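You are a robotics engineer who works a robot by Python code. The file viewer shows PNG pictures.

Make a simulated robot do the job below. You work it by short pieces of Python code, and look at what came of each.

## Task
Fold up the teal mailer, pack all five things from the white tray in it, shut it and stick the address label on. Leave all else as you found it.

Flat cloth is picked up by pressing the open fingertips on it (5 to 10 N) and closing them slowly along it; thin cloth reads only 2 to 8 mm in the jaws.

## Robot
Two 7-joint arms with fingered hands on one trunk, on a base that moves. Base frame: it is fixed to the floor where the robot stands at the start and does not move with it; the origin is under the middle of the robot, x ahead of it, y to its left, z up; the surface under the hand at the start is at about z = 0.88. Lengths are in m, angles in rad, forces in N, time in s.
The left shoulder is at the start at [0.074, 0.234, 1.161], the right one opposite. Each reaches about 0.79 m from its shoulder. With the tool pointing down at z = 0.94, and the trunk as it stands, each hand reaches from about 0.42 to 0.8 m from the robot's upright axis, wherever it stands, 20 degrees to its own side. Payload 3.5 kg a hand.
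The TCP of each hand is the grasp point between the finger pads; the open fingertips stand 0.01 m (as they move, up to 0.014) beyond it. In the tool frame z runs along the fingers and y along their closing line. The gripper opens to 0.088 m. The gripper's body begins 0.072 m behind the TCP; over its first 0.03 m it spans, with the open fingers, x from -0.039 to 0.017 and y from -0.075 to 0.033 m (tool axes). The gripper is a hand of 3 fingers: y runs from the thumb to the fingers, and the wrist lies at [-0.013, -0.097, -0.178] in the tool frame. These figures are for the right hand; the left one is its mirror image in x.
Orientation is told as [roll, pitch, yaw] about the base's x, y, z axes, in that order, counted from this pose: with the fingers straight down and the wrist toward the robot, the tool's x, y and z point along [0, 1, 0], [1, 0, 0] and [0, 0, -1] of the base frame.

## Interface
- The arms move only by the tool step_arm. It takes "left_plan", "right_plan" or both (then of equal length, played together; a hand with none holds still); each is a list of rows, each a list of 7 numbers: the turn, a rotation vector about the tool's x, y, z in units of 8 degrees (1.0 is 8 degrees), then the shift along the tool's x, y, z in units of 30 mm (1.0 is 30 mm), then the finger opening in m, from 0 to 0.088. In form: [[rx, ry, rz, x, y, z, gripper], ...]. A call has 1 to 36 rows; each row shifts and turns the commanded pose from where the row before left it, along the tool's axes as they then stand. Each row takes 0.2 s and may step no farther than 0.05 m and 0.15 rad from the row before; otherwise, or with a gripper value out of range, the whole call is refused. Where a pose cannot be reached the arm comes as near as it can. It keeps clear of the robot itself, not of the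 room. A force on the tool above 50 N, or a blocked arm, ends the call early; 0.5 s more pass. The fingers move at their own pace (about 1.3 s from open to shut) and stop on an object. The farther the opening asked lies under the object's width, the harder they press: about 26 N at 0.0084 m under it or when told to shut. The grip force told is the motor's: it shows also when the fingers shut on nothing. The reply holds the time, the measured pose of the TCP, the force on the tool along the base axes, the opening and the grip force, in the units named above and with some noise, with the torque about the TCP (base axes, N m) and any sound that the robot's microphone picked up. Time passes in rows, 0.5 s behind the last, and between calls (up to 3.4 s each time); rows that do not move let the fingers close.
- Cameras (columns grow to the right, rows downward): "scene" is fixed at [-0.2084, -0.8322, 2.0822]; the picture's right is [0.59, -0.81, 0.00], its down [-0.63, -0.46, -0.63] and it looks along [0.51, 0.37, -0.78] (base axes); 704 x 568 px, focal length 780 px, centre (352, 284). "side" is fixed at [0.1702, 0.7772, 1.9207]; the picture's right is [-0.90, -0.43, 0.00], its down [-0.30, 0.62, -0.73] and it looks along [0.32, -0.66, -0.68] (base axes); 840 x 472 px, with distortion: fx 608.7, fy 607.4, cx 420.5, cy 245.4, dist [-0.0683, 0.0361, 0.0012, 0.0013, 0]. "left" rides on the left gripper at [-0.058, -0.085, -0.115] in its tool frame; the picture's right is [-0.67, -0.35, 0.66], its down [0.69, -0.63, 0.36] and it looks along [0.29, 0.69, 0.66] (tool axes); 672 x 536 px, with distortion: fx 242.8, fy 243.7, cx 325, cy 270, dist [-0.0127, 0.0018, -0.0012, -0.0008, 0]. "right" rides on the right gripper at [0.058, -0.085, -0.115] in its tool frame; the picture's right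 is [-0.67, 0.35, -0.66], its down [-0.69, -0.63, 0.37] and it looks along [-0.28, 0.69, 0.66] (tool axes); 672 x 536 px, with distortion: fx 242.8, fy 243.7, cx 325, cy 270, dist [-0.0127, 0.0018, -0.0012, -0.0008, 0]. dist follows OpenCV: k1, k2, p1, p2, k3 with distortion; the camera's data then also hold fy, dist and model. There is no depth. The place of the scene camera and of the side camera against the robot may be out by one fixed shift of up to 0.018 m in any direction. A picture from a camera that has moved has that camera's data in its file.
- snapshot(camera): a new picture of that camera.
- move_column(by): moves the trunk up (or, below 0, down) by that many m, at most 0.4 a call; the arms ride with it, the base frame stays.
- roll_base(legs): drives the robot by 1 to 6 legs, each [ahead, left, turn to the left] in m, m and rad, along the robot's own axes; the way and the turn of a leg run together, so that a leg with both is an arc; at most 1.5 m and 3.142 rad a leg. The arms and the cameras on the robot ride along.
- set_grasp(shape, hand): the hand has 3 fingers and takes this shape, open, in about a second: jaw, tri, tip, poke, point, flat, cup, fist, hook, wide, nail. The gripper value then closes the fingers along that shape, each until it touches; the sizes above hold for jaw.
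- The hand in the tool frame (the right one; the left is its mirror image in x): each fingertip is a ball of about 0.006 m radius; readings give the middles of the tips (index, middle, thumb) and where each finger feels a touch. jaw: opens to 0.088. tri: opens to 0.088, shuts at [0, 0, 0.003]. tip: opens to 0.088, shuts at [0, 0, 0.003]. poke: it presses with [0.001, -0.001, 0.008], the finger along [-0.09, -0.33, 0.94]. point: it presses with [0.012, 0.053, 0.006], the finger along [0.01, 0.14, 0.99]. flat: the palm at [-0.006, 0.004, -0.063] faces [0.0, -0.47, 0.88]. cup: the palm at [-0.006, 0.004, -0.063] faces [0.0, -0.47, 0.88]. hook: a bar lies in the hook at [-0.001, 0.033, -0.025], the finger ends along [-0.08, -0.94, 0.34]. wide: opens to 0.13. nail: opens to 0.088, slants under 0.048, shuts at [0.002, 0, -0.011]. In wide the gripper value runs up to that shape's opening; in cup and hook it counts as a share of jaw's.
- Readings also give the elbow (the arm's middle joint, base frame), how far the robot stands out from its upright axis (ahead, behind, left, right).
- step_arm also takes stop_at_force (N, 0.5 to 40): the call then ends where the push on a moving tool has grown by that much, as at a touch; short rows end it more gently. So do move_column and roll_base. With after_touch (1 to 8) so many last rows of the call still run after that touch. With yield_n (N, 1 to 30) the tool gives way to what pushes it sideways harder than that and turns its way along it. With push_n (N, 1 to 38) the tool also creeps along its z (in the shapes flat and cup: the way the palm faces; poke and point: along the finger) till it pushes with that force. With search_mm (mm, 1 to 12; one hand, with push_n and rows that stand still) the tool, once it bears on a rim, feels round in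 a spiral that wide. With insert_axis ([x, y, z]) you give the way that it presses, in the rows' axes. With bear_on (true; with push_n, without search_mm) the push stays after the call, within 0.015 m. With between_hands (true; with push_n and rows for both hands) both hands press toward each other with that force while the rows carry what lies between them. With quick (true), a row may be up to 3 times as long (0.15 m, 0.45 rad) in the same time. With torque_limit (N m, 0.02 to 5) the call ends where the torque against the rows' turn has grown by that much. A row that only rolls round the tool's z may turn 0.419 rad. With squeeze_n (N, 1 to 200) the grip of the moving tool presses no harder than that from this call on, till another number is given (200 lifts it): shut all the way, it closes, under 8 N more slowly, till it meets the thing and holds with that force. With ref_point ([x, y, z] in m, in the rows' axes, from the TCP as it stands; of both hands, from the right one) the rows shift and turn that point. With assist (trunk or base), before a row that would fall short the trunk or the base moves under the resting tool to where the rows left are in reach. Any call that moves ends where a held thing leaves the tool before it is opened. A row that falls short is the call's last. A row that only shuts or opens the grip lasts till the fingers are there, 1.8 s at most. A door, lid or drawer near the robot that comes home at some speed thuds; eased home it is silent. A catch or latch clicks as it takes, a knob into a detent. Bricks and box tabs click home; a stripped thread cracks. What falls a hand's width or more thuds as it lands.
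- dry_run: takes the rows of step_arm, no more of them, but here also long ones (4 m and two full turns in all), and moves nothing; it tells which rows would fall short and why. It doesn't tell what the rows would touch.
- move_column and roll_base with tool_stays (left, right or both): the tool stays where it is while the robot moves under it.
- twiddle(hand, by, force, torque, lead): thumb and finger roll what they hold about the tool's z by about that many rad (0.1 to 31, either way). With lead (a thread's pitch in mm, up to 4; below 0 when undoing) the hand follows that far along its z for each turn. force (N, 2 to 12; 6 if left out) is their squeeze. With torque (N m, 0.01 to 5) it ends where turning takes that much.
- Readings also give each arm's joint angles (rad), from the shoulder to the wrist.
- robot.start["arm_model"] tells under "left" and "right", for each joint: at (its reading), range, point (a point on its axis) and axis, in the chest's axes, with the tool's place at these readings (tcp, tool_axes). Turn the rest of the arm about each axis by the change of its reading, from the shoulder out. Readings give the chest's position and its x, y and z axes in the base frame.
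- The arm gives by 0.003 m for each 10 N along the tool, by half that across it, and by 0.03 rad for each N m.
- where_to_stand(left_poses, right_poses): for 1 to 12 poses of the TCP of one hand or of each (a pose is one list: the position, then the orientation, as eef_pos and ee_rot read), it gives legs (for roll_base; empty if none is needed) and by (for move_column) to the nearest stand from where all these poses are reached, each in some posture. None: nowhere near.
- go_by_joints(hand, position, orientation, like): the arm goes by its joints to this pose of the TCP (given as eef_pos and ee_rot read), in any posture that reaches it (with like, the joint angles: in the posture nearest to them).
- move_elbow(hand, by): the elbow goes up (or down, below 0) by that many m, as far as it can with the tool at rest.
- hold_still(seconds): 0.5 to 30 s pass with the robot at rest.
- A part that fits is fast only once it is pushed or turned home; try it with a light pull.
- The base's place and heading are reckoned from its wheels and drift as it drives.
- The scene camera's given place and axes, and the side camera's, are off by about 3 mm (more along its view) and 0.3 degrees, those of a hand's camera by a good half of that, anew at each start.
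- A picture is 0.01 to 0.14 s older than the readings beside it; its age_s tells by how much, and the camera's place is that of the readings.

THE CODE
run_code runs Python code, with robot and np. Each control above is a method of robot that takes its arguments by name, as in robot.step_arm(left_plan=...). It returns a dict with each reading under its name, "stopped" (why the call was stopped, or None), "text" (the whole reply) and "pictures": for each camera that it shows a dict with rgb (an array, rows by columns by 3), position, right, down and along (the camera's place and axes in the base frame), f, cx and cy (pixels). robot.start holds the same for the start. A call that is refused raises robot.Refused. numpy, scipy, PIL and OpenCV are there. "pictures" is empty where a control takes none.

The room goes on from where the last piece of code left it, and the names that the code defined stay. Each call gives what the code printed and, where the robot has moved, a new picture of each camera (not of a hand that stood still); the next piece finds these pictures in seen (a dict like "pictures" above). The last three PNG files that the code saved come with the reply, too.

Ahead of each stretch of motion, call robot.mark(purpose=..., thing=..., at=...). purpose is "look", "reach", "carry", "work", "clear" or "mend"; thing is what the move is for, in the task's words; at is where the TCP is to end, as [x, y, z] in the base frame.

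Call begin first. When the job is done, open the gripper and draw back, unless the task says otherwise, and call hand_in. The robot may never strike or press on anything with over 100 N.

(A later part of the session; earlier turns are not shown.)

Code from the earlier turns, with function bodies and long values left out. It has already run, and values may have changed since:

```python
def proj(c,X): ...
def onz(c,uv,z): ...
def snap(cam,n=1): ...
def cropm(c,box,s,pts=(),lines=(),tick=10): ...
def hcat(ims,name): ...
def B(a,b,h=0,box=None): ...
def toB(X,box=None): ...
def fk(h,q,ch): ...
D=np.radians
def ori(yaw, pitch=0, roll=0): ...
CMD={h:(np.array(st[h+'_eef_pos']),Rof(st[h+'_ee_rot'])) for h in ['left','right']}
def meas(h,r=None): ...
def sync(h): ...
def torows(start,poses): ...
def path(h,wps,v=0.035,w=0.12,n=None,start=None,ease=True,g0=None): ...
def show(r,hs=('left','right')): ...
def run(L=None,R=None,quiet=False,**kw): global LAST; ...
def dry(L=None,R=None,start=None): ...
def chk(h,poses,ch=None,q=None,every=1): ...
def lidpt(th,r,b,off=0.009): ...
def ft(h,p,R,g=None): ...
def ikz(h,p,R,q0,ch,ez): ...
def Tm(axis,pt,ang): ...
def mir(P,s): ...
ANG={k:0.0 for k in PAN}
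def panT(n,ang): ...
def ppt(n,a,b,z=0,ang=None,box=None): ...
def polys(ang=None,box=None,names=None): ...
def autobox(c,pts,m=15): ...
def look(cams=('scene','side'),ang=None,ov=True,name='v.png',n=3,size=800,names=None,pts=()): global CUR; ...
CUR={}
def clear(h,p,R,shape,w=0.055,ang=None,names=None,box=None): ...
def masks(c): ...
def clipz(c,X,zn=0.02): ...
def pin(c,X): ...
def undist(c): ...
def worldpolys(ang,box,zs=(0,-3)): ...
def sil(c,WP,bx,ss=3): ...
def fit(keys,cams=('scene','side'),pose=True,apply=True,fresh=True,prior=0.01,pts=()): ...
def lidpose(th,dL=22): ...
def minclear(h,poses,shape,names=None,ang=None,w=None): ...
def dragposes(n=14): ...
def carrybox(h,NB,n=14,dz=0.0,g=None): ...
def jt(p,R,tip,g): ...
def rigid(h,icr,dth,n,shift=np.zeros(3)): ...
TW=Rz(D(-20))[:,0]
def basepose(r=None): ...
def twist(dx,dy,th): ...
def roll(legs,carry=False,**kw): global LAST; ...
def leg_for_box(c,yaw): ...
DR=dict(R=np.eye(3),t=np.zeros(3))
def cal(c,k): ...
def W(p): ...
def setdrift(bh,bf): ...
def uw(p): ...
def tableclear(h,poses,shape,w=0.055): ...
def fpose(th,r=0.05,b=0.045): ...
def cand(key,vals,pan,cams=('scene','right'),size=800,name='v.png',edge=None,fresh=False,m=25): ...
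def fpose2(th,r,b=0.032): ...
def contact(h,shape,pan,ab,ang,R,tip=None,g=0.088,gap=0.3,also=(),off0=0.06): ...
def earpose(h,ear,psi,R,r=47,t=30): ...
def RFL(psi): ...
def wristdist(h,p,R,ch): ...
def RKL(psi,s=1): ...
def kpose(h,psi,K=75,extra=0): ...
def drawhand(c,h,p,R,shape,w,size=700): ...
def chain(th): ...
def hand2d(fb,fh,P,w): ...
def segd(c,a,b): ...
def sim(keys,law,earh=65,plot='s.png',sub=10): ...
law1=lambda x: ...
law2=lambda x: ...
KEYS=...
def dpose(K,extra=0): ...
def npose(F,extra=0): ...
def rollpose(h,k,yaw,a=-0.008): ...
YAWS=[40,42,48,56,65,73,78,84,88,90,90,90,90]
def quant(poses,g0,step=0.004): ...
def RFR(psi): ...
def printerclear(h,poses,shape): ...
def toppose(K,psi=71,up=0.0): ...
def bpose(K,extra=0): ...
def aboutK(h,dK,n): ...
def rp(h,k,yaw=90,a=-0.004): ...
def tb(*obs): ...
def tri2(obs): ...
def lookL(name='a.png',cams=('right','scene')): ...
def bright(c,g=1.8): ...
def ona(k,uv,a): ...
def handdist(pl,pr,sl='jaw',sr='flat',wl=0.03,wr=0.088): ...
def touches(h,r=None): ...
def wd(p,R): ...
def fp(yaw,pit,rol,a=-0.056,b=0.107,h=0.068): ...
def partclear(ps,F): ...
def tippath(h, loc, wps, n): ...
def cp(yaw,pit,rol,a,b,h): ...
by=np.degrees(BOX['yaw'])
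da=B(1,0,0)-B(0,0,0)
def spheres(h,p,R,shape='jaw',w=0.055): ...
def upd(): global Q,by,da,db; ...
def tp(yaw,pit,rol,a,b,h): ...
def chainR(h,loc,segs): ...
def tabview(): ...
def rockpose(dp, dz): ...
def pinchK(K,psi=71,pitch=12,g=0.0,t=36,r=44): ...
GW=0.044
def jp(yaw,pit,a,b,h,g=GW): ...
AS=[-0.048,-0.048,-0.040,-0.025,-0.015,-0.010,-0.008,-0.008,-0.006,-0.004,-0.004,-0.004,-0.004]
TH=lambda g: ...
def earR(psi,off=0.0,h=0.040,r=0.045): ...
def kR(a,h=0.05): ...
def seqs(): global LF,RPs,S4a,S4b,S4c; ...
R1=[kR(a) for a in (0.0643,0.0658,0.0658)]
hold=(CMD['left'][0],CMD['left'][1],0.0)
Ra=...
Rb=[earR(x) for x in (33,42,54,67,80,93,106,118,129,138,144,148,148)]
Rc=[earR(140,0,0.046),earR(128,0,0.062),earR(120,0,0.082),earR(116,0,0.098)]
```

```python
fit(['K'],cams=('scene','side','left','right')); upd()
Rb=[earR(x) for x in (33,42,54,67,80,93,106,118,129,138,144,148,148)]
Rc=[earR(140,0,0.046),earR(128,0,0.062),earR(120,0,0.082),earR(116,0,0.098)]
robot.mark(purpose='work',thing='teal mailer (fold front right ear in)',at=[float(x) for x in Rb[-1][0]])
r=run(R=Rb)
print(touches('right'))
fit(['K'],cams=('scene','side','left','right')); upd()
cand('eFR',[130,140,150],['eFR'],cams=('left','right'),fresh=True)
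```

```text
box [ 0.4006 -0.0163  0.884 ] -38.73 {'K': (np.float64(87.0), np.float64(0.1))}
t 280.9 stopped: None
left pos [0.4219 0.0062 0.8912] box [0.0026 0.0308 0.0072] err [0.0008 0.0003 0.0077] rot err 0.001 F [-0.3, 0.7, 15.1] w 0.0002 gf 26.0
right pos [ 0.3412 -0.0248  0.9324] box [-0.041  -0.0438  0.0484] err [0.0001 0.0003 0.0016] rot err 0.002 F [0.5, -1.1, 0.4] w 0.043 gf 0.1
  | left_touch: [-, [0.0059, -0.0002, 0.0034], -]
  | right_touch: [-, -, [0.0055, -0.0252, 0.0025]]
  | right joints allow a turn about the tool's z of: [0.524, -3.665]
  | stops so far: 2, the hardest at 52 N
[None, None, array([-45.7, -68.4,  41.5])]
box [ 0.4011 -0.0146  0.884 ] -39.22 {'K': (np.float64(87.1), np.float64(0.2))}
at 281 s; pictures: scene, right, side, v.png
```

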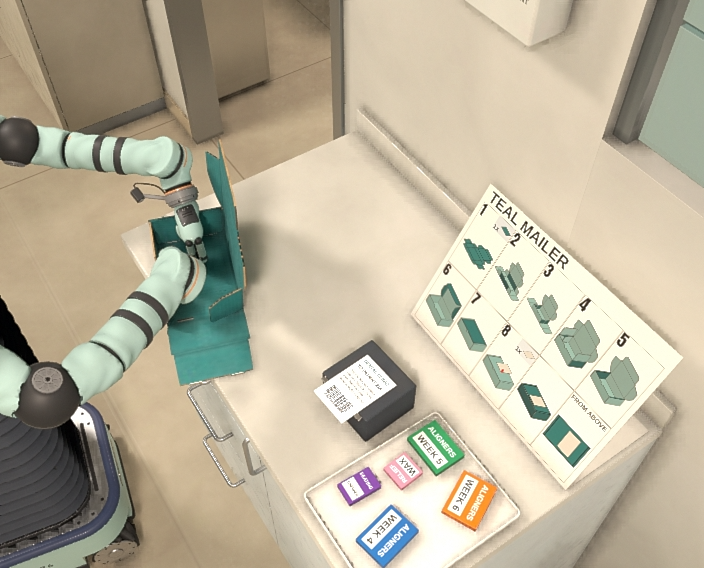

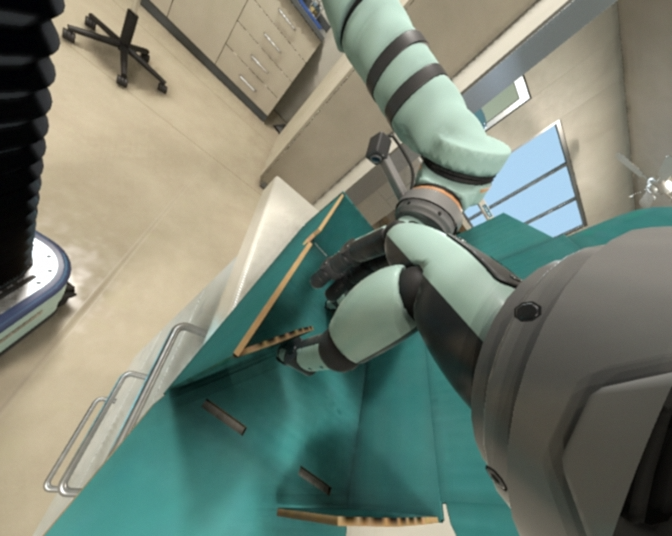

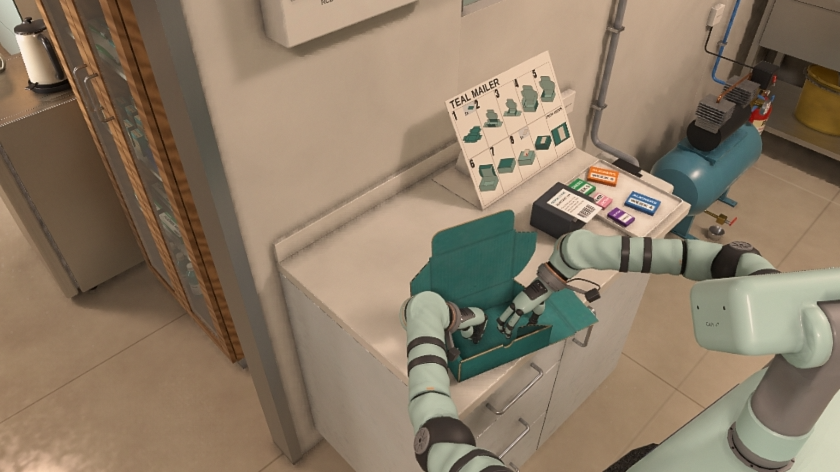

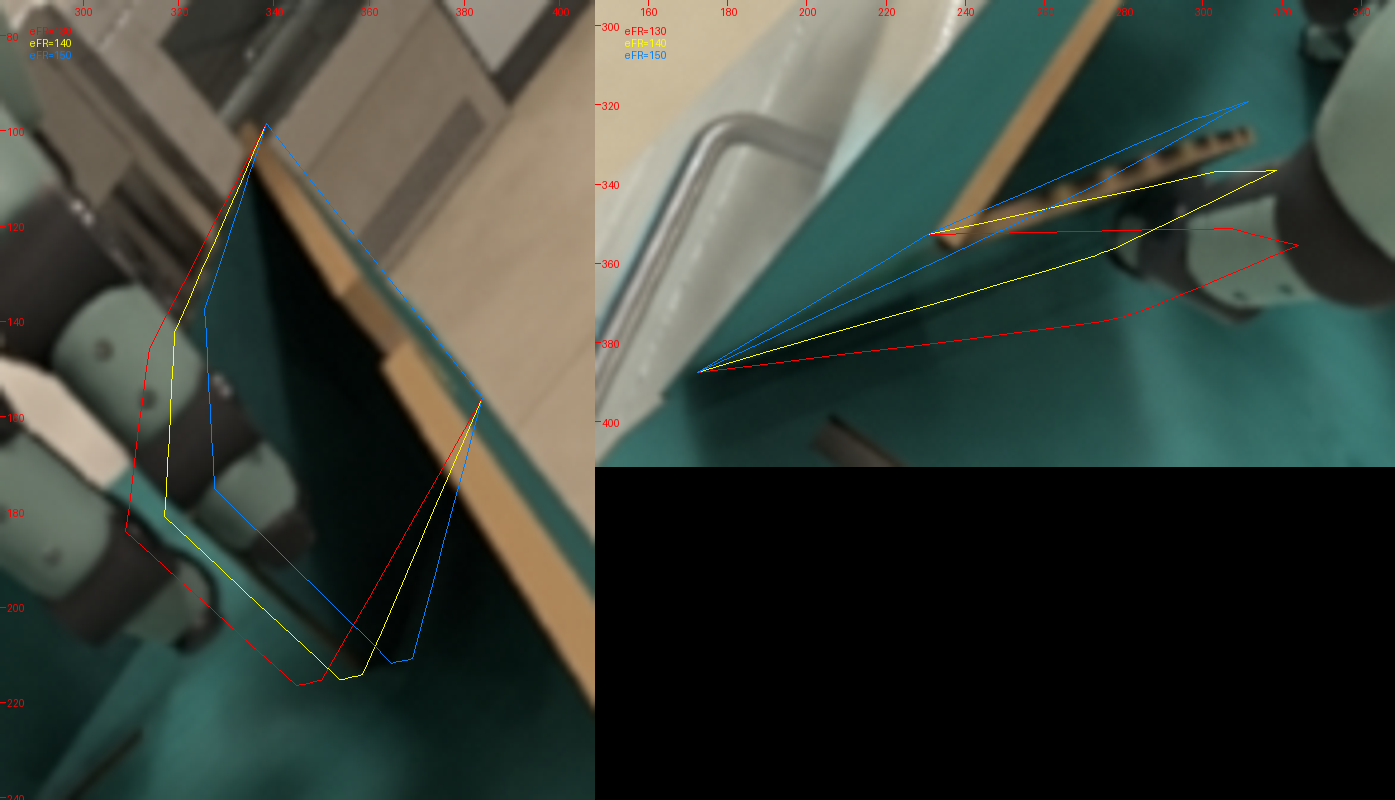

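```python
for k in ('scene','side','right','left'): CUR[k]=cal(snap(k,4),k)
hcat([cropm(CUR['scene'],(170,365,280,500),6,tick=10),cropm(CUR['side'],(470,330,610,470),6,tick=10)],'a.png')
hcat([cropm(CUR['right'],(20,300,240,520),4,tick=20)],'b.png')
```

```text
at 281 s; pictures: a.png, b.png
```

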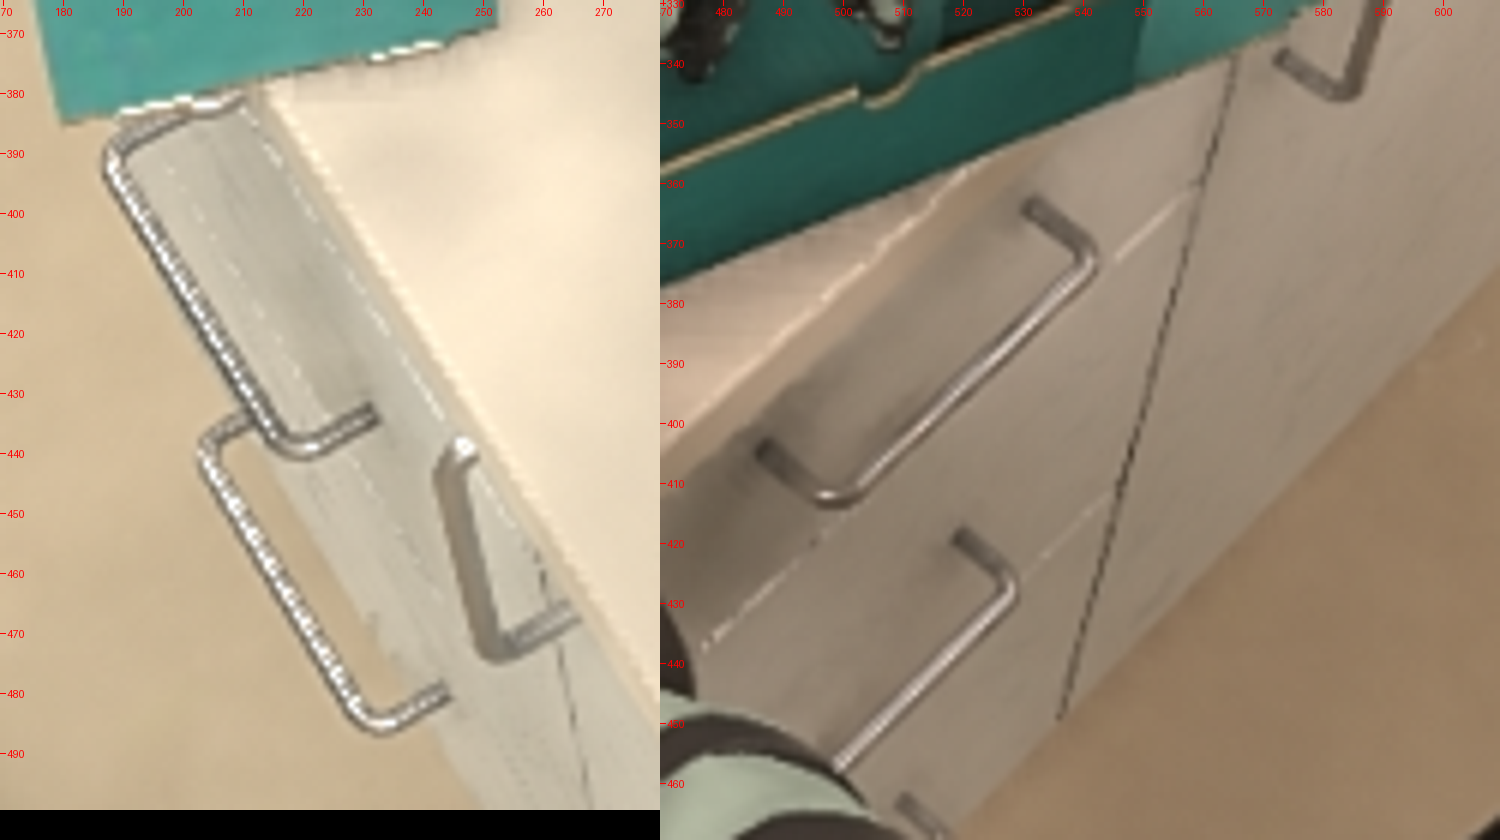

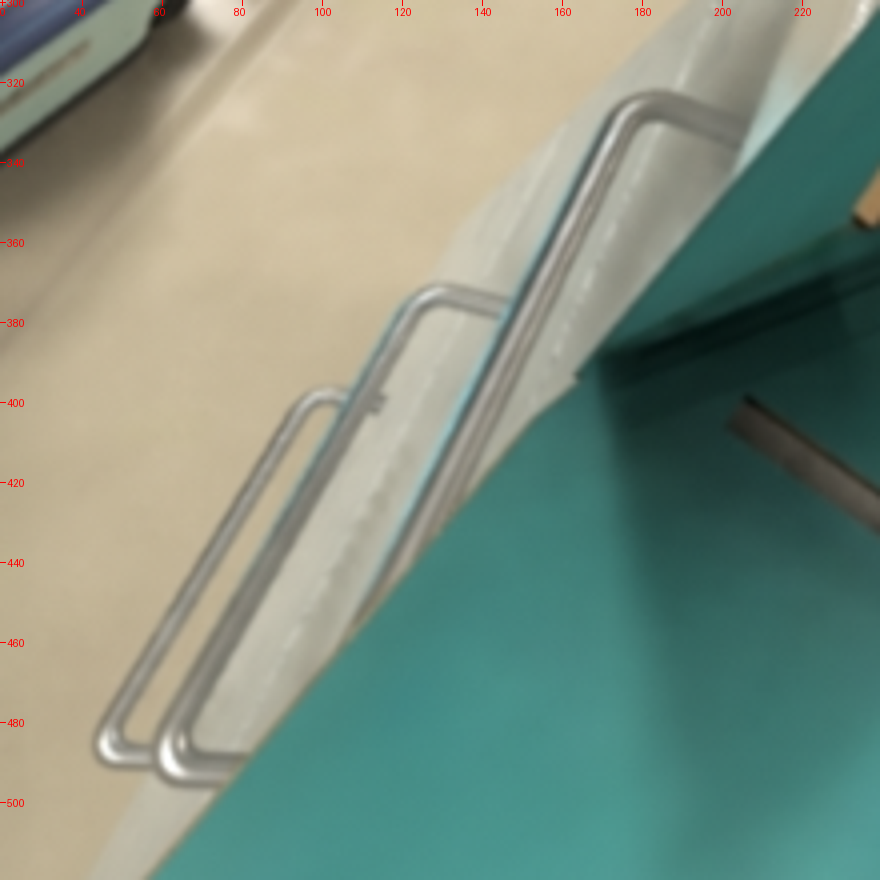

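```python
for nm,obs in [('h1L',[('side',(498,413)),('right',(179,325))]),('h2R',[('side',(528,427)),('right',(62,491)),('scene',(217,440))]),('h2L',[('scene',(187,391)),('right',(125,373))]),('doorbot',[('scene',(251,473)),('side',(583,345))])]:
    p,e=tri2(obs); print(nm,p,uw(p),e)
p1,_=tri2([('side',(498,413)),('right',(179,325))]); p2=onz(CUR['side'],(541,372),p1[2]); print('h1R',p2,uw(p2),toB(p2))
pb,_=tri2([('scene',(251,473)),('side',(583,345))])
zs=np.linspace(0.7,0.88,50); e=[np.linalg.norm(proj(CUR['scene'],[pb[0],pb[1],z])-np.array([244,441])) for z in zs]; print('door top',zs[np.argmin(e)],min(e),toB(pb))
ptop=np.array([pb[0],pb[1],zs[np.argmin(e)]])
TWv=DR['R']@TW
HSEG=[(p1,p2),(p1,p1+0.06*TWv),(p2,p2+0.06*TWv),(pb,ptop),(ptop,ptop+0.06*TWv)]
def handleclear(h,poses,shape='jaw'):
    best=(9,)
    for i,p in enumerate(poses):
        c,r=spheres(h,p[0],p[1],shape,p[2])
        for k,(a,b) in enumerate(HSEG):
            t=np.clip((c-a)@(b-a)/((b-a)@(b-a)),0,1); d=np.linalg.norm(c-a-t[:,None]*(b-a),axis=1)-r-0.006
            if d.min()<best[0]: best=(round(d.min(),4),'seg',k,'sphere',int(d.argmin()),'row',i)
    return best
ANG.update(eFR=72)
for fb,a in [(210,-0.048),(220,-0.050),(228,-0.050),(234,-0.050)]:
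  for fh in (-56,-44,-34,-26):
    p=rollpose('right',(fb,fh,42,52),40,a); pre=(p[0]-0.05*da,p[1],p[2]); ps=[(p[0]-t*da,p[1],p[2]) for t in np.linspace(0.06,0,7)]+[rollpose('right',(fb,x,42,52),42,a) for x in (-20,-2)]
    print(fb,fh,minclear('right',ps[:7],'jaw'),tableclear('right',ps,'jaw'),handleclear('right',ps))
```

```text
h1L [0.3364 0.0463 0.7175] [0.1484 0.0029] [array([-0.1, -0.1]), array([-0.1, -0. ])]
h2R [ 0.2848 -0.1001  0.471 ] [0.3037 0.0039] [array([-0.2, -0.7]), array([-0.9, -0.4]), array([ 1.8, -0.5])]
h2L [0.3359 0.0482 0.4668] [0.1468 0.0017] [array([ 0.2, -0.1]), array([-0.1, -0. ])]
doorbot [ 0.2161 -0.28    0.6461] [0.4963 0.0003] [array([ 0.4, -0.4]), array([0.4, 0.3])]
h1R [ 0.2835 -0.1002  0.7175] [0.3043 0.0028] [-0.037  -0.1407 -0.1665]
door top 0.7771428571428571 0.34328651439208335 [ 0.0245 -0.3226 -0.2379]
210 -56 (7.9, 'iR', 'sphere', 15, 'row', 6) (np.float64(0.022), 'sphere', 20, 'row', 8) (np.float64(0.1166), 'seg', 0, 'sphere', 12, 'row', 6)
210 -44 (-4.1, 'iR', 'sphere', 15, 'row', 6) (np.float64(0.022), 'sphere', 20, 'row', 8) (np.float64(0.1236), 'seg', 2, 'sphere', 28, 'row', 6)
210 -34 (-6.3, 'iR', 'sphere', 16, 'row', 5) (np.float64(0.022), 'sphere', 20, 'row', 8) (np.float64(0.1288), 'seg', 3, 'sphere', 28, 'row', 6)
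210 -26 (-8.1, 'iR', 'sphere', 18, 'row', 5) (np.float64(0.022), 'sphere', 20, 'row', 8) (np.float64(0.1308), 'seg', 4, 'sphere', 28, 'row', 6)
220 -56 (8.5, 'iR', 'sphere', 15, 'row', 6) (np.float64(0.0272), 'sphere', 20, 'row', 8) (np.float64(0.1181), 'seg', 3, 'sphere', 20, 'row', 6)
220 -44 (-2.7, 'iR', 'sphere', 16, 'row', 6) (np.float64(0.0272), 'sphere', 20, 'row', 8) (np.float64(0.123), 'seg', 4, 'sphere', 28, 'row', 6)
220 -34 (-6.3, 'iR', 'sphere', 16, 'row', 6) (np.float64(0.0272), 'sphere', 20, 'row', 8) (np.float64(0.1248), 'seg', 3, 'sphere', 28, 'row', 6)
220 -26 (-8.1, 'iR', 'sphere', 18, 'row', 5) (np.float64(0.0272), 'sphere', 20, 'row', 8) (np.float64(0.1268), 'seg', 3, 'sphere', 28, 'row', 6)
228 -56 (9.7, 'iR', 'sphere', 16, 'row', 6) (np.float64(0.0298), 'sphere', 20, 'row', 7) (np.float64(0.1123), 'seg', 4, 'sphere', 20, 'row', 6)
228 -44 (-1.6, 'iR', 'sphere', 16, 'row', 6) (np.float64(0.0298), 'sphere', 20, 'row', 7) (np.float64(0.1177), 'seg', 4, 'sphere', 20, 'row', 6)
228 -34 (-4.5, 'iR', 'sphere', 16, 'row', 6) (np.float64(0.0298), 'sphere', 20, 'row', 7) (np.float64(0.1208), 'seg', 4, 'sphere', 28, 'row', 6)
228 -26 (-8.1, 'iR', 'sphere', 18, 'row', 5) (np.float64(0.0298), 'sphere', 20, 'row', 7) (np.float64(0.1228), 'seg', 3, 'sphere', 28, 'row', 6)
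234 -56 (11.8, 'iR', 'sphere', 16, 'row', 6) (np.float64(0.0318), 'sphere', 20, 'row', 7) (np.float64(0.1081), 'seg', 4, 'sphere', 20, 'row', 6)
234 -44 (2.5, 'iR', 'sphere', 16, 'row', 6) (np.float64(0.0318), 'sphere', 20, 'row', 7) (np.float64(0.1136), 'seg', 3, 'sphere', 20, 'row', 6)
234 -34 (0.9, 'iR', 'sphere', 16, 'row', 6) (np.float64(0.0318), 'sphere', 20, 'row', 7) (np.float64(0.118), 'seg', 4, 'sphere', 28, 'row', 6)
234 -26 (-3.4, 'iR', 'sphere', 18, 'row', 5) (np.float64(0.0318), 'sphere', 20, 'row', 7) (np.float64(0.1201), 'seg', 4, 'sphere', 28, 'row', 6)
at 281 s; pictures: none, as the robot has not moved
```

```python
def earK(psi,off=0.0,h=0.028,r=0.040,yaw=86,pit=8,rol=-22):
    R=ori(by+yaw,pit,rol); s,c_=np.sin(D(psi)),np.cos(D(psi)); a0=0.071+h*np.cos(D(ANG['K']))
    P=np.array([a0,-0.105])+r*np.array([-s,-c_])+(0.0080+off)*np.array([c_,-s]); return (B(P[0],P[1],h)-R@TH(GW),R,GW)
hold=(CMD['left'][0],CMD['left'][1],0.0)
for x in (148,153,157,160):
    a=dict(ANG); a['eFR']=x; p=earR(x); print('F',x,handdist(hold,p,'jaw','jaw',0.0,0.044)[0],{k:v for k,v in clear('right',p[0],p[1],'jaw',0.044,ang=a).items() if v[0]<10})
for h in (0.024,0.032):
  for x in (72,90,110,130,145,157):
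    a=dict(ANG); a['eKR']=x; a['eFR']=82; p=earK(x,h=h); print('K',h,x,(toB(p[0])*1000).round(1),handdist(hold,p,'jaw','jaw',0.0,0.044),{k:v for k,v in clear('right',p[0],p[1],'jaw',0.044,ang=a).items() if v[0]<12})
```

```text
F 148 28.5 {'eFR': (0.3, 28)}
F 153 29.2 {'eFR': (0.3, 28)}
F 157 30.2 {'F': (9.9, 10), 'eFR': (0.3, 27)}
F 160 30.9 {'F': (8.0, 10), 'eFR': (0.1, 27)}
K 0.024 72 [ 36.4 -97.4  29.4] (np.float64(63.7), 16, 18) {'eKR': (-1.3, 26)}
K 0.024 90 [ 32.  -85.5  29.4] (np.float64(51.4), 16, 18) {'eFR': (11.5, 24), 'eKR': (-0.5, 28)}
K 0.024 110 [ 31.6 -71.3  29.4] (np.float64(37.7), 16, 10) {'eFR': (11.8, 24), 'eKR': (-0.5, 28)}
K 0.024 130 [ 36.2 -57.9  29.4] (np.float64(24.9), 16, 10) {'eKR': (-0.5, 28)}
K 0.024 145 [ 42.5 -49.3  29.4] (np.float64(18.4), 16, 10) {'eKR': (-0.5, 28)}
K 0.024 157 [ 49.  -43.8  29.4] (np.float64(16.8), 16, 10) {'K': (6.4, 20), 'eKR': (-0.5, 28)}
K 0.032 72 [ 36.8 -97.4  37.4] (np.float64(64.7), 16, 11) {'eKR': (-1.2, 26)}
K 0.032 90 [ 32.4 -85.5  37.4] (np.float64(52.3), 16, 11) {'eKR': (-0.5, 28)}
K 0.032 110 [ 32.  -71.3  37.4] (np.float64(38.3), 16, 11) {'eKR': (-0.5, 28)}
K 0.032 130 [ 36.6 -57.9  37.4] (np.float64(26.1), 16, 11) {'eKR': (-0.5, 28)}
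K 0.032 145 [ 42.9 -49.3  37.4] (np.float64(20.7), 16, 11) {'eKR': (-0.5, 28)}
K 0.032 157 [ 49.4 -43.8  37.4] (np.float64(19.7), 16, 10) {'K': (6.4, 20), 'eKR': (-0.5, 28)}
at 281 s; pictures: none, as the robot has not moved
```

```python
Rb=[earR(x) for x in (153,158,158)]+[earR(152,0,0.047),earR(142,0,0.062),earR(134,0,0.078)]
Rd=path('right',[earR(110,0.0,0.086),earK(72,0.012,0.084),earK(72,0.012,0.055),earK(72,0.007,0.028)],v=0.02,w=0.1,start=Rb[-1][:2])
a=dict(ANG); a['eFR']=82
for i,p in enumerate(Rd): print(i,(toB(p[0])*1000).round(1),handdist(hold,p,'jaw','jaw',0.0,0.044)[0],{k:v for k,v in clear('right',p[0],p[1],'jaw',0.044,ang=a).items() if v[0]<12})
d=dry(R=Rb+Rd+[earK(x) for x in (72,90,110,130,145,157)])
if 'every row' in d['text'] and minclear('right',Rd,'jaw',ang=a)[0]>3:
    robot.mark(purpose='work',thing='teal mailer (fold the right ears in)',at=[float(x) for x in Rd[-1][0]])
    r=run(R=Rb+Rd)
    ANG['eFR']=82
    fit(['K'],cams=('scene','side','left','right')); upd()
    cand('eFR',[72,82,92],['eFR'],cams=('scene','right'),fresh=True)
```

```text
0 [-30.3 -58.5  88.1] 47.5 {}
1 [-24.  -70.   92.8] 58.6 {}
2 [ -8.  -83.5  92.7] 69.0 {}
3 [ 13.8 -95.7  92.1] 79.0 {}
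4 [  33.4 -104.8   91.1] 86.2 {}
5 [  43.1 -108.8   89.6] 90.2 {}
6 [  42.4 -109.    75.2] 84.3 {}
7 [  41.3 -108.3   53.8] 78.1 {'eKR': (10.7, 27)}
8 [  39.6 -105.7   39.9] 73.5 {'eKR': (7.8, 27)}
9 [  38.8 -104.1   33.4] 71.2 {'eKR': (5.7, 26)}
every row is in reach
right fingertips at the last pose, as now bent (base frame): [[0.427, -0.056, 0.916], [0.437, -0.065, 0.923], [0.394, -0.101, 0.912]]
t 284.4 stopped: None
left pos [0.4219 0.0062 0.8912] box [0.0029 0.0293 0.0072] err [0.0008 0.0003 0.0077] rot err 0.001 F [-0.1, 0.0, 14.4] w 0.0002 gf 26.0
right pos [ 0.3662 -0.1212  0.9196] box [ 0.0403 -0.1046  0.0356] err [ 0.0009 -0.0014  0.0022] rot err 0.003 F [0.2, -0.1, 0.1] w 0.044 gf 0.1
  | right joints allow a turn about the tool's z of: [0.349, -3.665]
  | stops so far: 2, the hardest at 52 N
box [ 0.4008 -0.0157  0.884 ] -39.12 {'K': (np.float64(87.0), np.float64(0.1))}
at 284 s; pictures: scene, right, side, v.png
```

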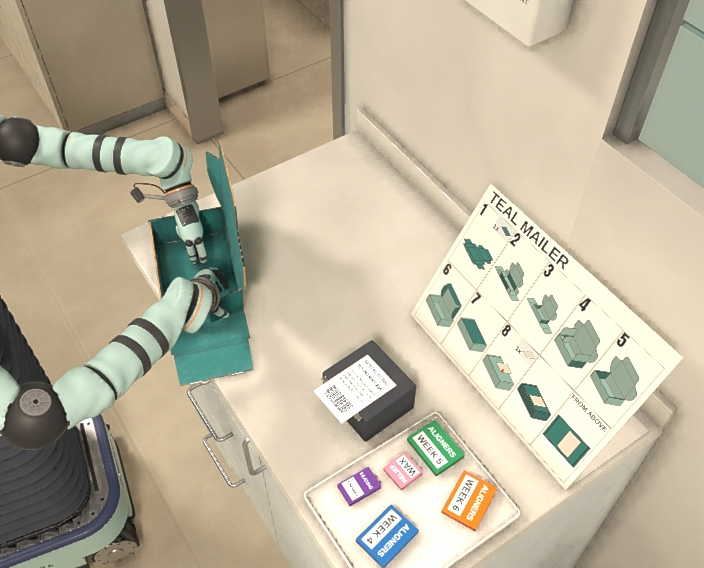

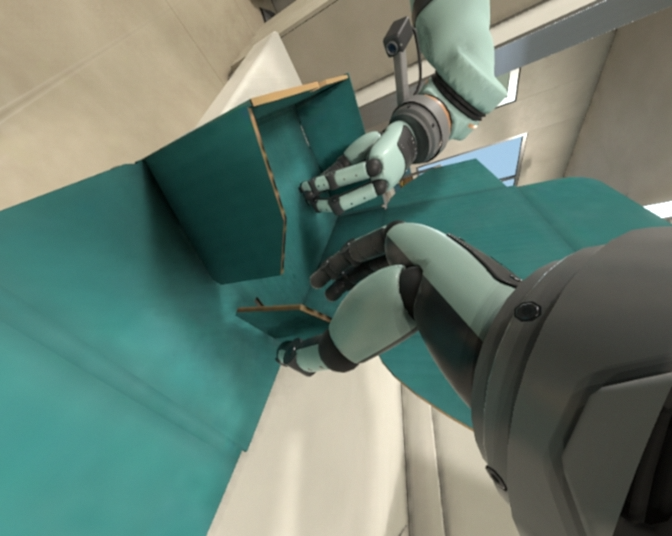

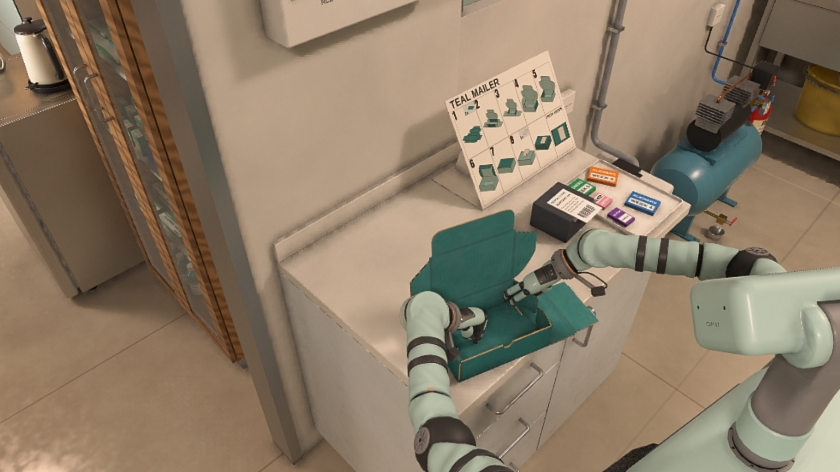

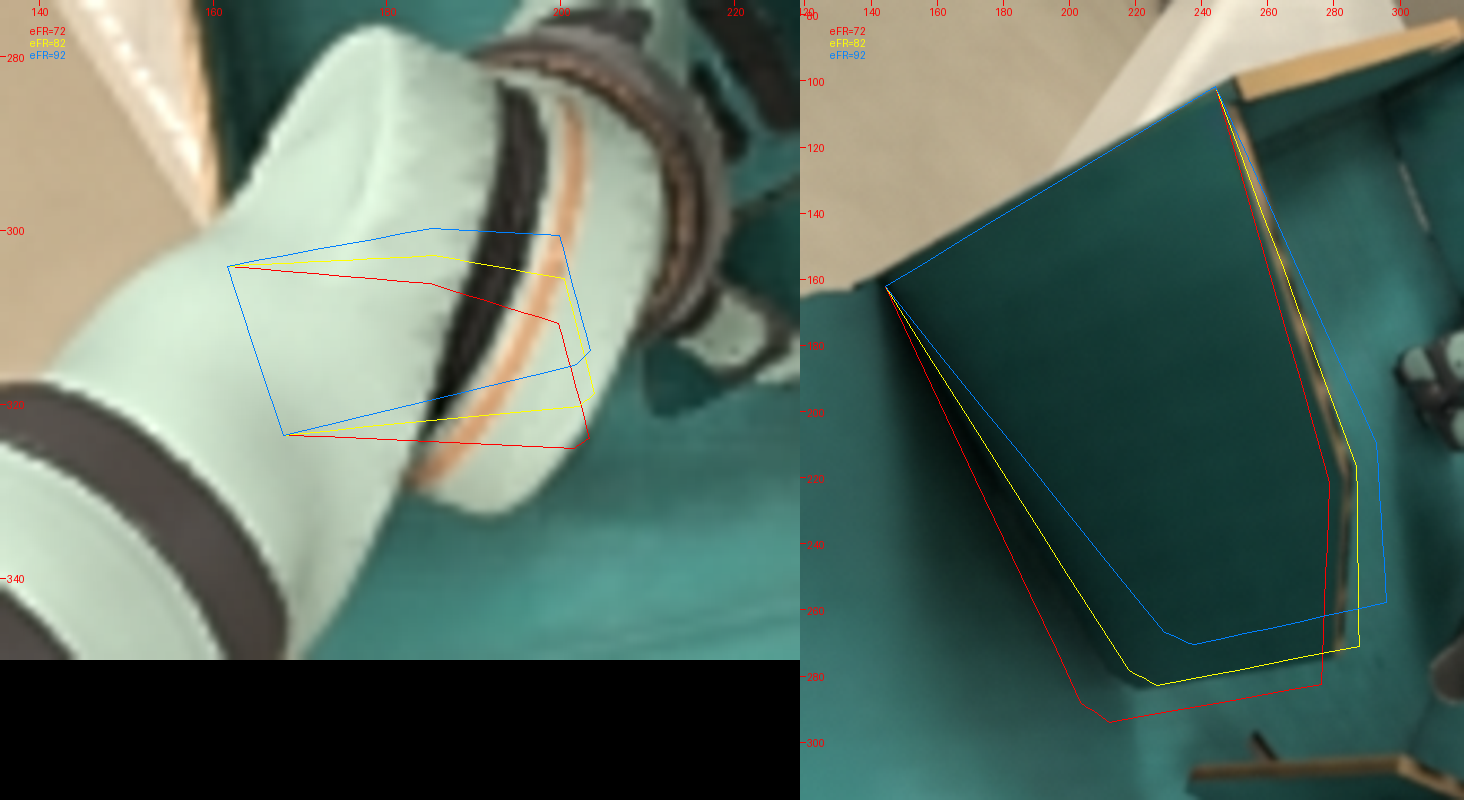

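```python
ANG.update(eFR=80)
Re=[earK(x) for x in (74,88,103,118,132,144,152,157,157)]+[earK(151,h=0.040),earK(142,h=0.058),earK(134,h=0.078)]
k0=rollpose('right',(212,-56,42,52),40,-0.048)
pre=(k0[0]-0.05*da,k0[1],0.052)
Rf=path('right',[(B(0.0,-0.095,0.098),ori(by+78,12,-14),0.052),(B(-0.085,-0.165,0.088),ori(by+62,24,-3),0.052),(B(-0.135,-0.205,0.02),ori(by+48,36),0.052),pre],v=0.032,w=0.12,start=Re[-1][:2],g0=0.052)
a=dict(ANG); a['eKR']=80
for i,p in enumerate(Rf): print(i,(toB(p[0])*1000).round(1),{k:v for k,v in clear('right',p[0],p[1],'jaw',0.052,ang=a).items() if v[0]<20})
KR=[(212,-56,42,52),(210,-2,42,52)]+KEYS[2:]
RK=[rollpose('right',k,y,a_) for k,y,a_ in zip(KR,YAWS,AS)]
d=dry(R=Re+Rf)
q=chk('right',Re+Rf+[k0]+path('right',RK[1:],start=k0[:2],g0=0.052),every=3)
print(tableclear('right',Rf,'jaw'))
```

```text
0 [ 33.6 -62.6  87.2] {'eKR': (18.5, 28)}
1 [ 18.6 -78.   94.3] {}
2 [ -2.8 -97.4  98. ] {}
3 [ -26.4 -116.9   97. ] {}
4 [ -50.4 -136.7   94.5] {}
5 [ -73.  -155.2   90.8] {}
6 [ -92.7 -171.3   84.7] {}
7 [-113.5 -187.9   66.2] {}
8 [-130. -201.   40.] {}
9 [-135.  -205.3   14. ] {}
10 [-132.6 -209.4  -12.4] {}
11 [-127.1 -216.8  -41.1] {}
12 [-121.7 -223.7  -64.1] {}
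13 [-119.  -227.   -75.2] {}
every row is in reach
right fingertips at the last pose, as now bent (base frame): [[0.187, -0.112, 0.825], [0.188, -0.127, 0.826], [0.145, -0.117, 0.788]]
0 err 0.000 0.00 [ 0.89  0.91 -0.97  1.44  1.87 -0.75 -0.94] elbow [-0.033 -0.169  1.127]
3 err 0.000 0.00 [ 0.93  0.86 -1.01  1.44  1.78 -0.72 -0.84] elbow [-0.015 -0.163  1.126]
6 err 0.000 0.00 [ 0.97  0.79 -1.02  1.35  1.78 -0.73 -0.85] elbow [ 0.007 -0.153  1.124]
9 err 0.000 0.00 [ 0.99  0.81 -1.02  1.38  1.78 -0.75 -0.82] elbow [ 0.006 -0.156  1.131]
12 err 0.000 0.00 [ 1.01  0.93 -1.01  1.52  1.81 -0.78 -0.69] elbow [-0.015 -0.174  1.156]
15 err 0.000 0.00 [ 0.84  1.19 -0.95  1.82  1.82 -0.61 -0.51] elbow [-0.101 -0.195  1.172]
18 err 0.000 0.00 [ 0.43  1.42 -0.79  2.06  1.9  -0.24 -0.64] elbow [-0.199 -0.185  1.184]
21 err 0.000 0.00 [-0.22  0.98 -0.27  2.01  2.04 -0.27 -1.15] elbow [-0.287 -0.085  1.06 ]
24 err 0.000 0.00 [-0.25  0.55 -0.08  1.69  2.24 -0.57 -1.54] elbow [-0.261  0.006  0.979]
27 err 0.000 0.00 [-0.09  0.55 -0.09  1.54  2.26 -0.59 -1.52] elbow [-0.22  -0.021  0.974]
30 err 0.000 0.00 [ 0.    0.81 -0.19  1.72  2.25 -0.56 -1.25] elbow [-0.222 -0.086  1.018]
33 err 0.000 0.00 [ 0.3   0.75 -0.25  1.49  2.52 -0.99 -1.23] elbow [-0.139 -0.114  1.023]
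36 err 0.000 0.00 [ 0.59  0.73 -0.45  1.29  2.51 -1.23 -1.11] elbow [-0.064 -0.132  1.05 ]
39 err 0.000 0.00 [ 0.77  0.78 -0.65  1.26  2.3  -1.27 -0.91] elbow [-0.031 -0.148  1.087]
42 err 0.000 0.00 [ 0.91  0.8  -0.84  1.3   2.08 -1.31 -0.65] elbow [-0.007 -0.156  1.117]
43 err 0.000 0.00 [ 0.92  0.81 -0.86  1.31  2.06 -1.32 -0.63] elbow [-0.007 -0.157  1.12 ]
(np.float64(0.0697), 'sphere', 20, 'row', 13)
at 284 s; pictures: scene, side
```

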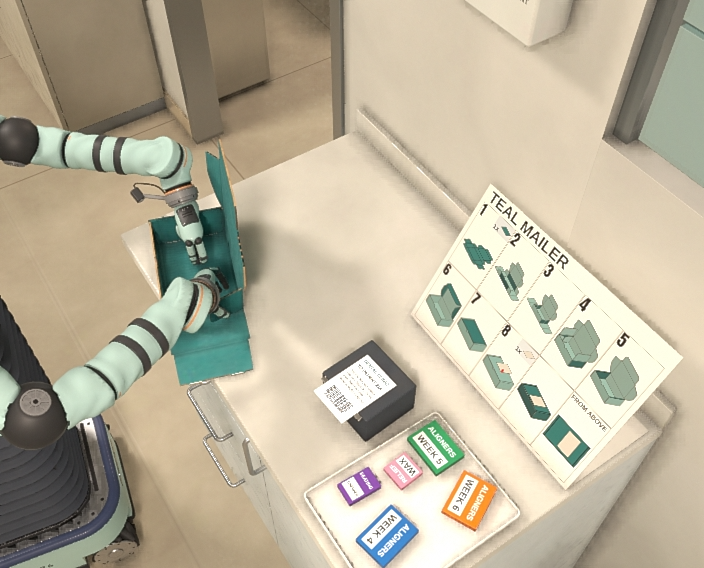

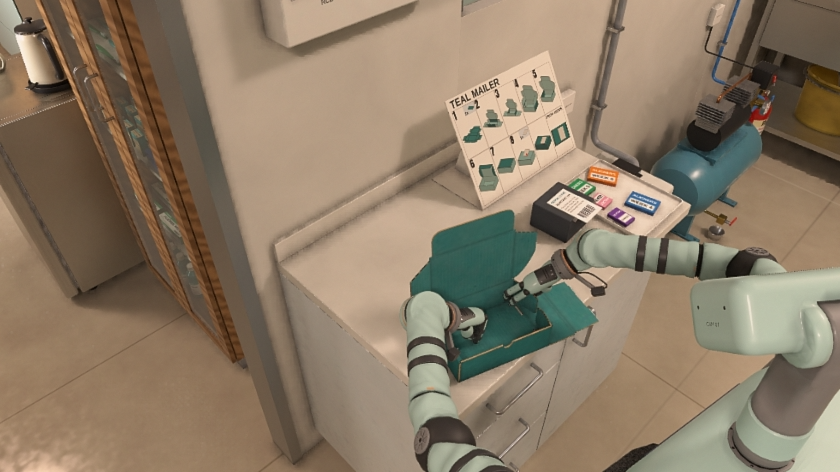

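```python
robot.mark(purpose='work',thing='teal mailer (fold back right ear in)',at=[float(x) for x in Re[8][0]])
r=run(R=Re,quiet=True)
if not r['stopped']:
    robot.mark(purpose='reach',thing='teal mailer (right side wall)',at=[float(x) for x in Rf[-1][0]])
    r=run(R=Rf,quiet=True)
show(r); print(r['right_joint angles'])
ANG['eKR']=80
fit(['K','F'],cams=('scene','side','left','right')); upd()
cand('eKR',[70,80,90],['eKR','eFR'],cams=('scene','right'),fresh=True)
```

```text
t 290.6 stopped: None
left pos [0.4218 0.0063 0.8912] box [0.0024 0.0303 0.0072] err [0.0007 0.0004 0.0077] rot err 0.002 F [2.4, -1.9, 14.1] w 0.0002 gf 25.7
right pos [ 0.1644 -0.1157  0.8111] box [-0.1203 -0.2267 -0.0729] err [-0.0008  0.001   0.0023] rot err 0.006 F [0.2, 0.1, -0.1] w 0.0512 gf 0.0
  | right joints allow a turn about the tool's z of: [5.411, -6.283]
  | stops so far: 2, the hardest at 52 N
[-0.248, 0.508, -0.058, 1.665, 2.248, -0.604, -1.567]
box [ 0.4   -0.016  0.884] -38.83 {'K': (np.float64(86.9), np.float64(0.2)), 'F': (np.float64(92.4), np.float64(1.1))}
at 291 s; pictures: scene, right, side, v.png
```

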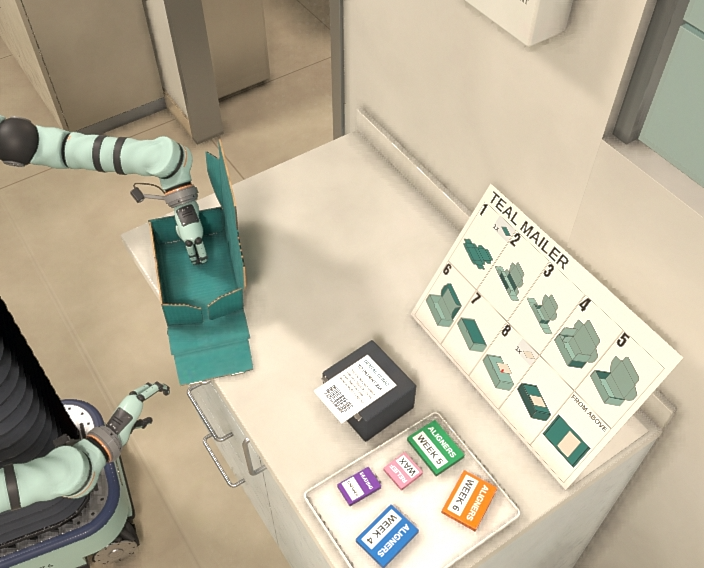

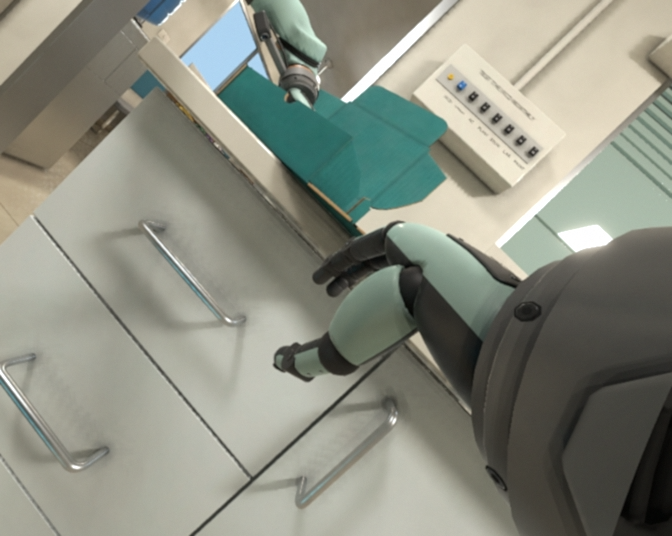

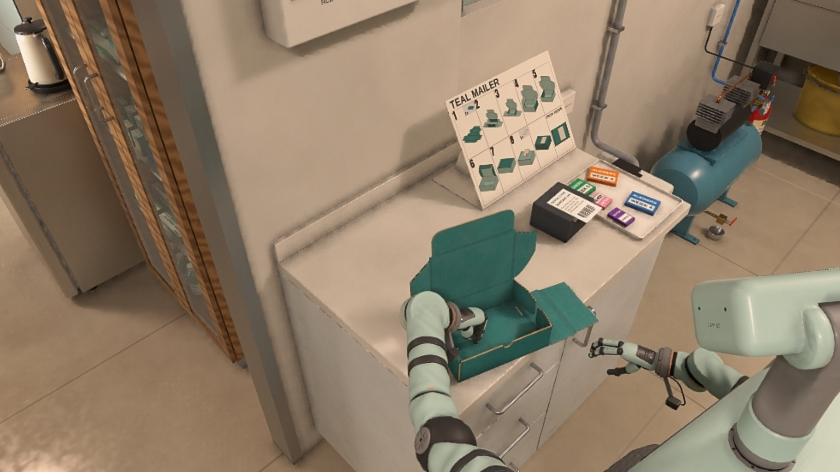

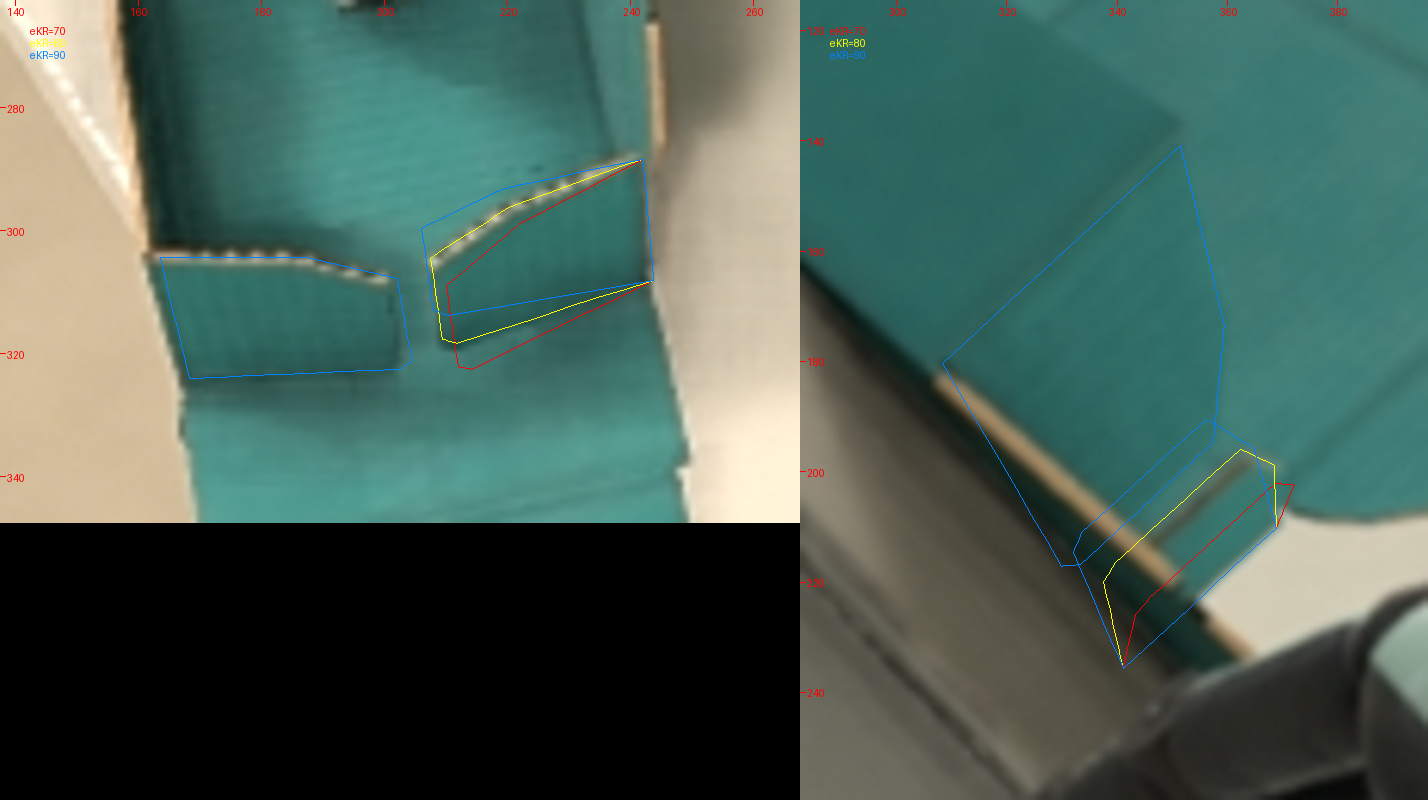

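```python
ANG['F']=89.5
RK=[rollpose('right',k,y,a_) for k,y,a_ in zip(KR,YAWS,AS)]
P1=path('right',[(RK[0][0]-0.012*da,RK[0][1],0.052),(RK[0][0]+np.array([0,0,0.006]),RK[0][1],0.052),RK[1],RK[2],RK[3]],v=0.016,w=0.07)
print(len(P1),tableclear('right',P1,'jaw'))
robot.mark(purpose='work',thing='teal mailer (raise the right side wall)',at=[float(x) for x in P1[-1][0]])
r=run(R=P1)
print(touches('right'))
ANG.update(oR=50,sR=0,iR=0)
fit(['K','oR','sR','iR'],cams=('scene','side','right'),pose=False); 
look(('scene','right'),names=['oR','sR','iR','eFR','eKR','F','K','dR'])
```

```text
14 (np.float64(0.0215), 'sphere', 20, 'row', 6)
t 293.9 stopped: None
left pos [0.4218 0.0063 0.8911] box [0.003  0.0311 0.0071] err [0.0007 0.0004 0.0076] rot err 0.001 F [0.9, 0.3, 14.2] w 0.0002 gf 26.0
right pos [ 0.2498 -0.1387  0.9334] box [-0.0401 -0.1897  0.0494] err [-0.0008 -0.002   0.0015] rot err 0.004 F [-0.8, -0.1, -1.0] w 0.0506 gf 0.1
  | right_touch: [[0.0103, 0.0414, -0.0076], -, -]
  | right joints allow a turn about the tool's z of: [1.571, -3.665]
  | stops so far: 2, the hardest at 52 N
[array([ -34.9, -163.5,   83.5]), None, None]
box [ 0.4   -0.016  0.884] -38.83 {'K': (np.float64(85.8), np.float64(0.2)), 'oR': (np.float64(52.8), np.float64(1.7)), 'sR': (np.float64(0.1), np.float64(26.1)), 'iR': (np.float64(17.9), np.float64(28.6))}
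at 294 s; pictures: scene, right, side, v.png
```

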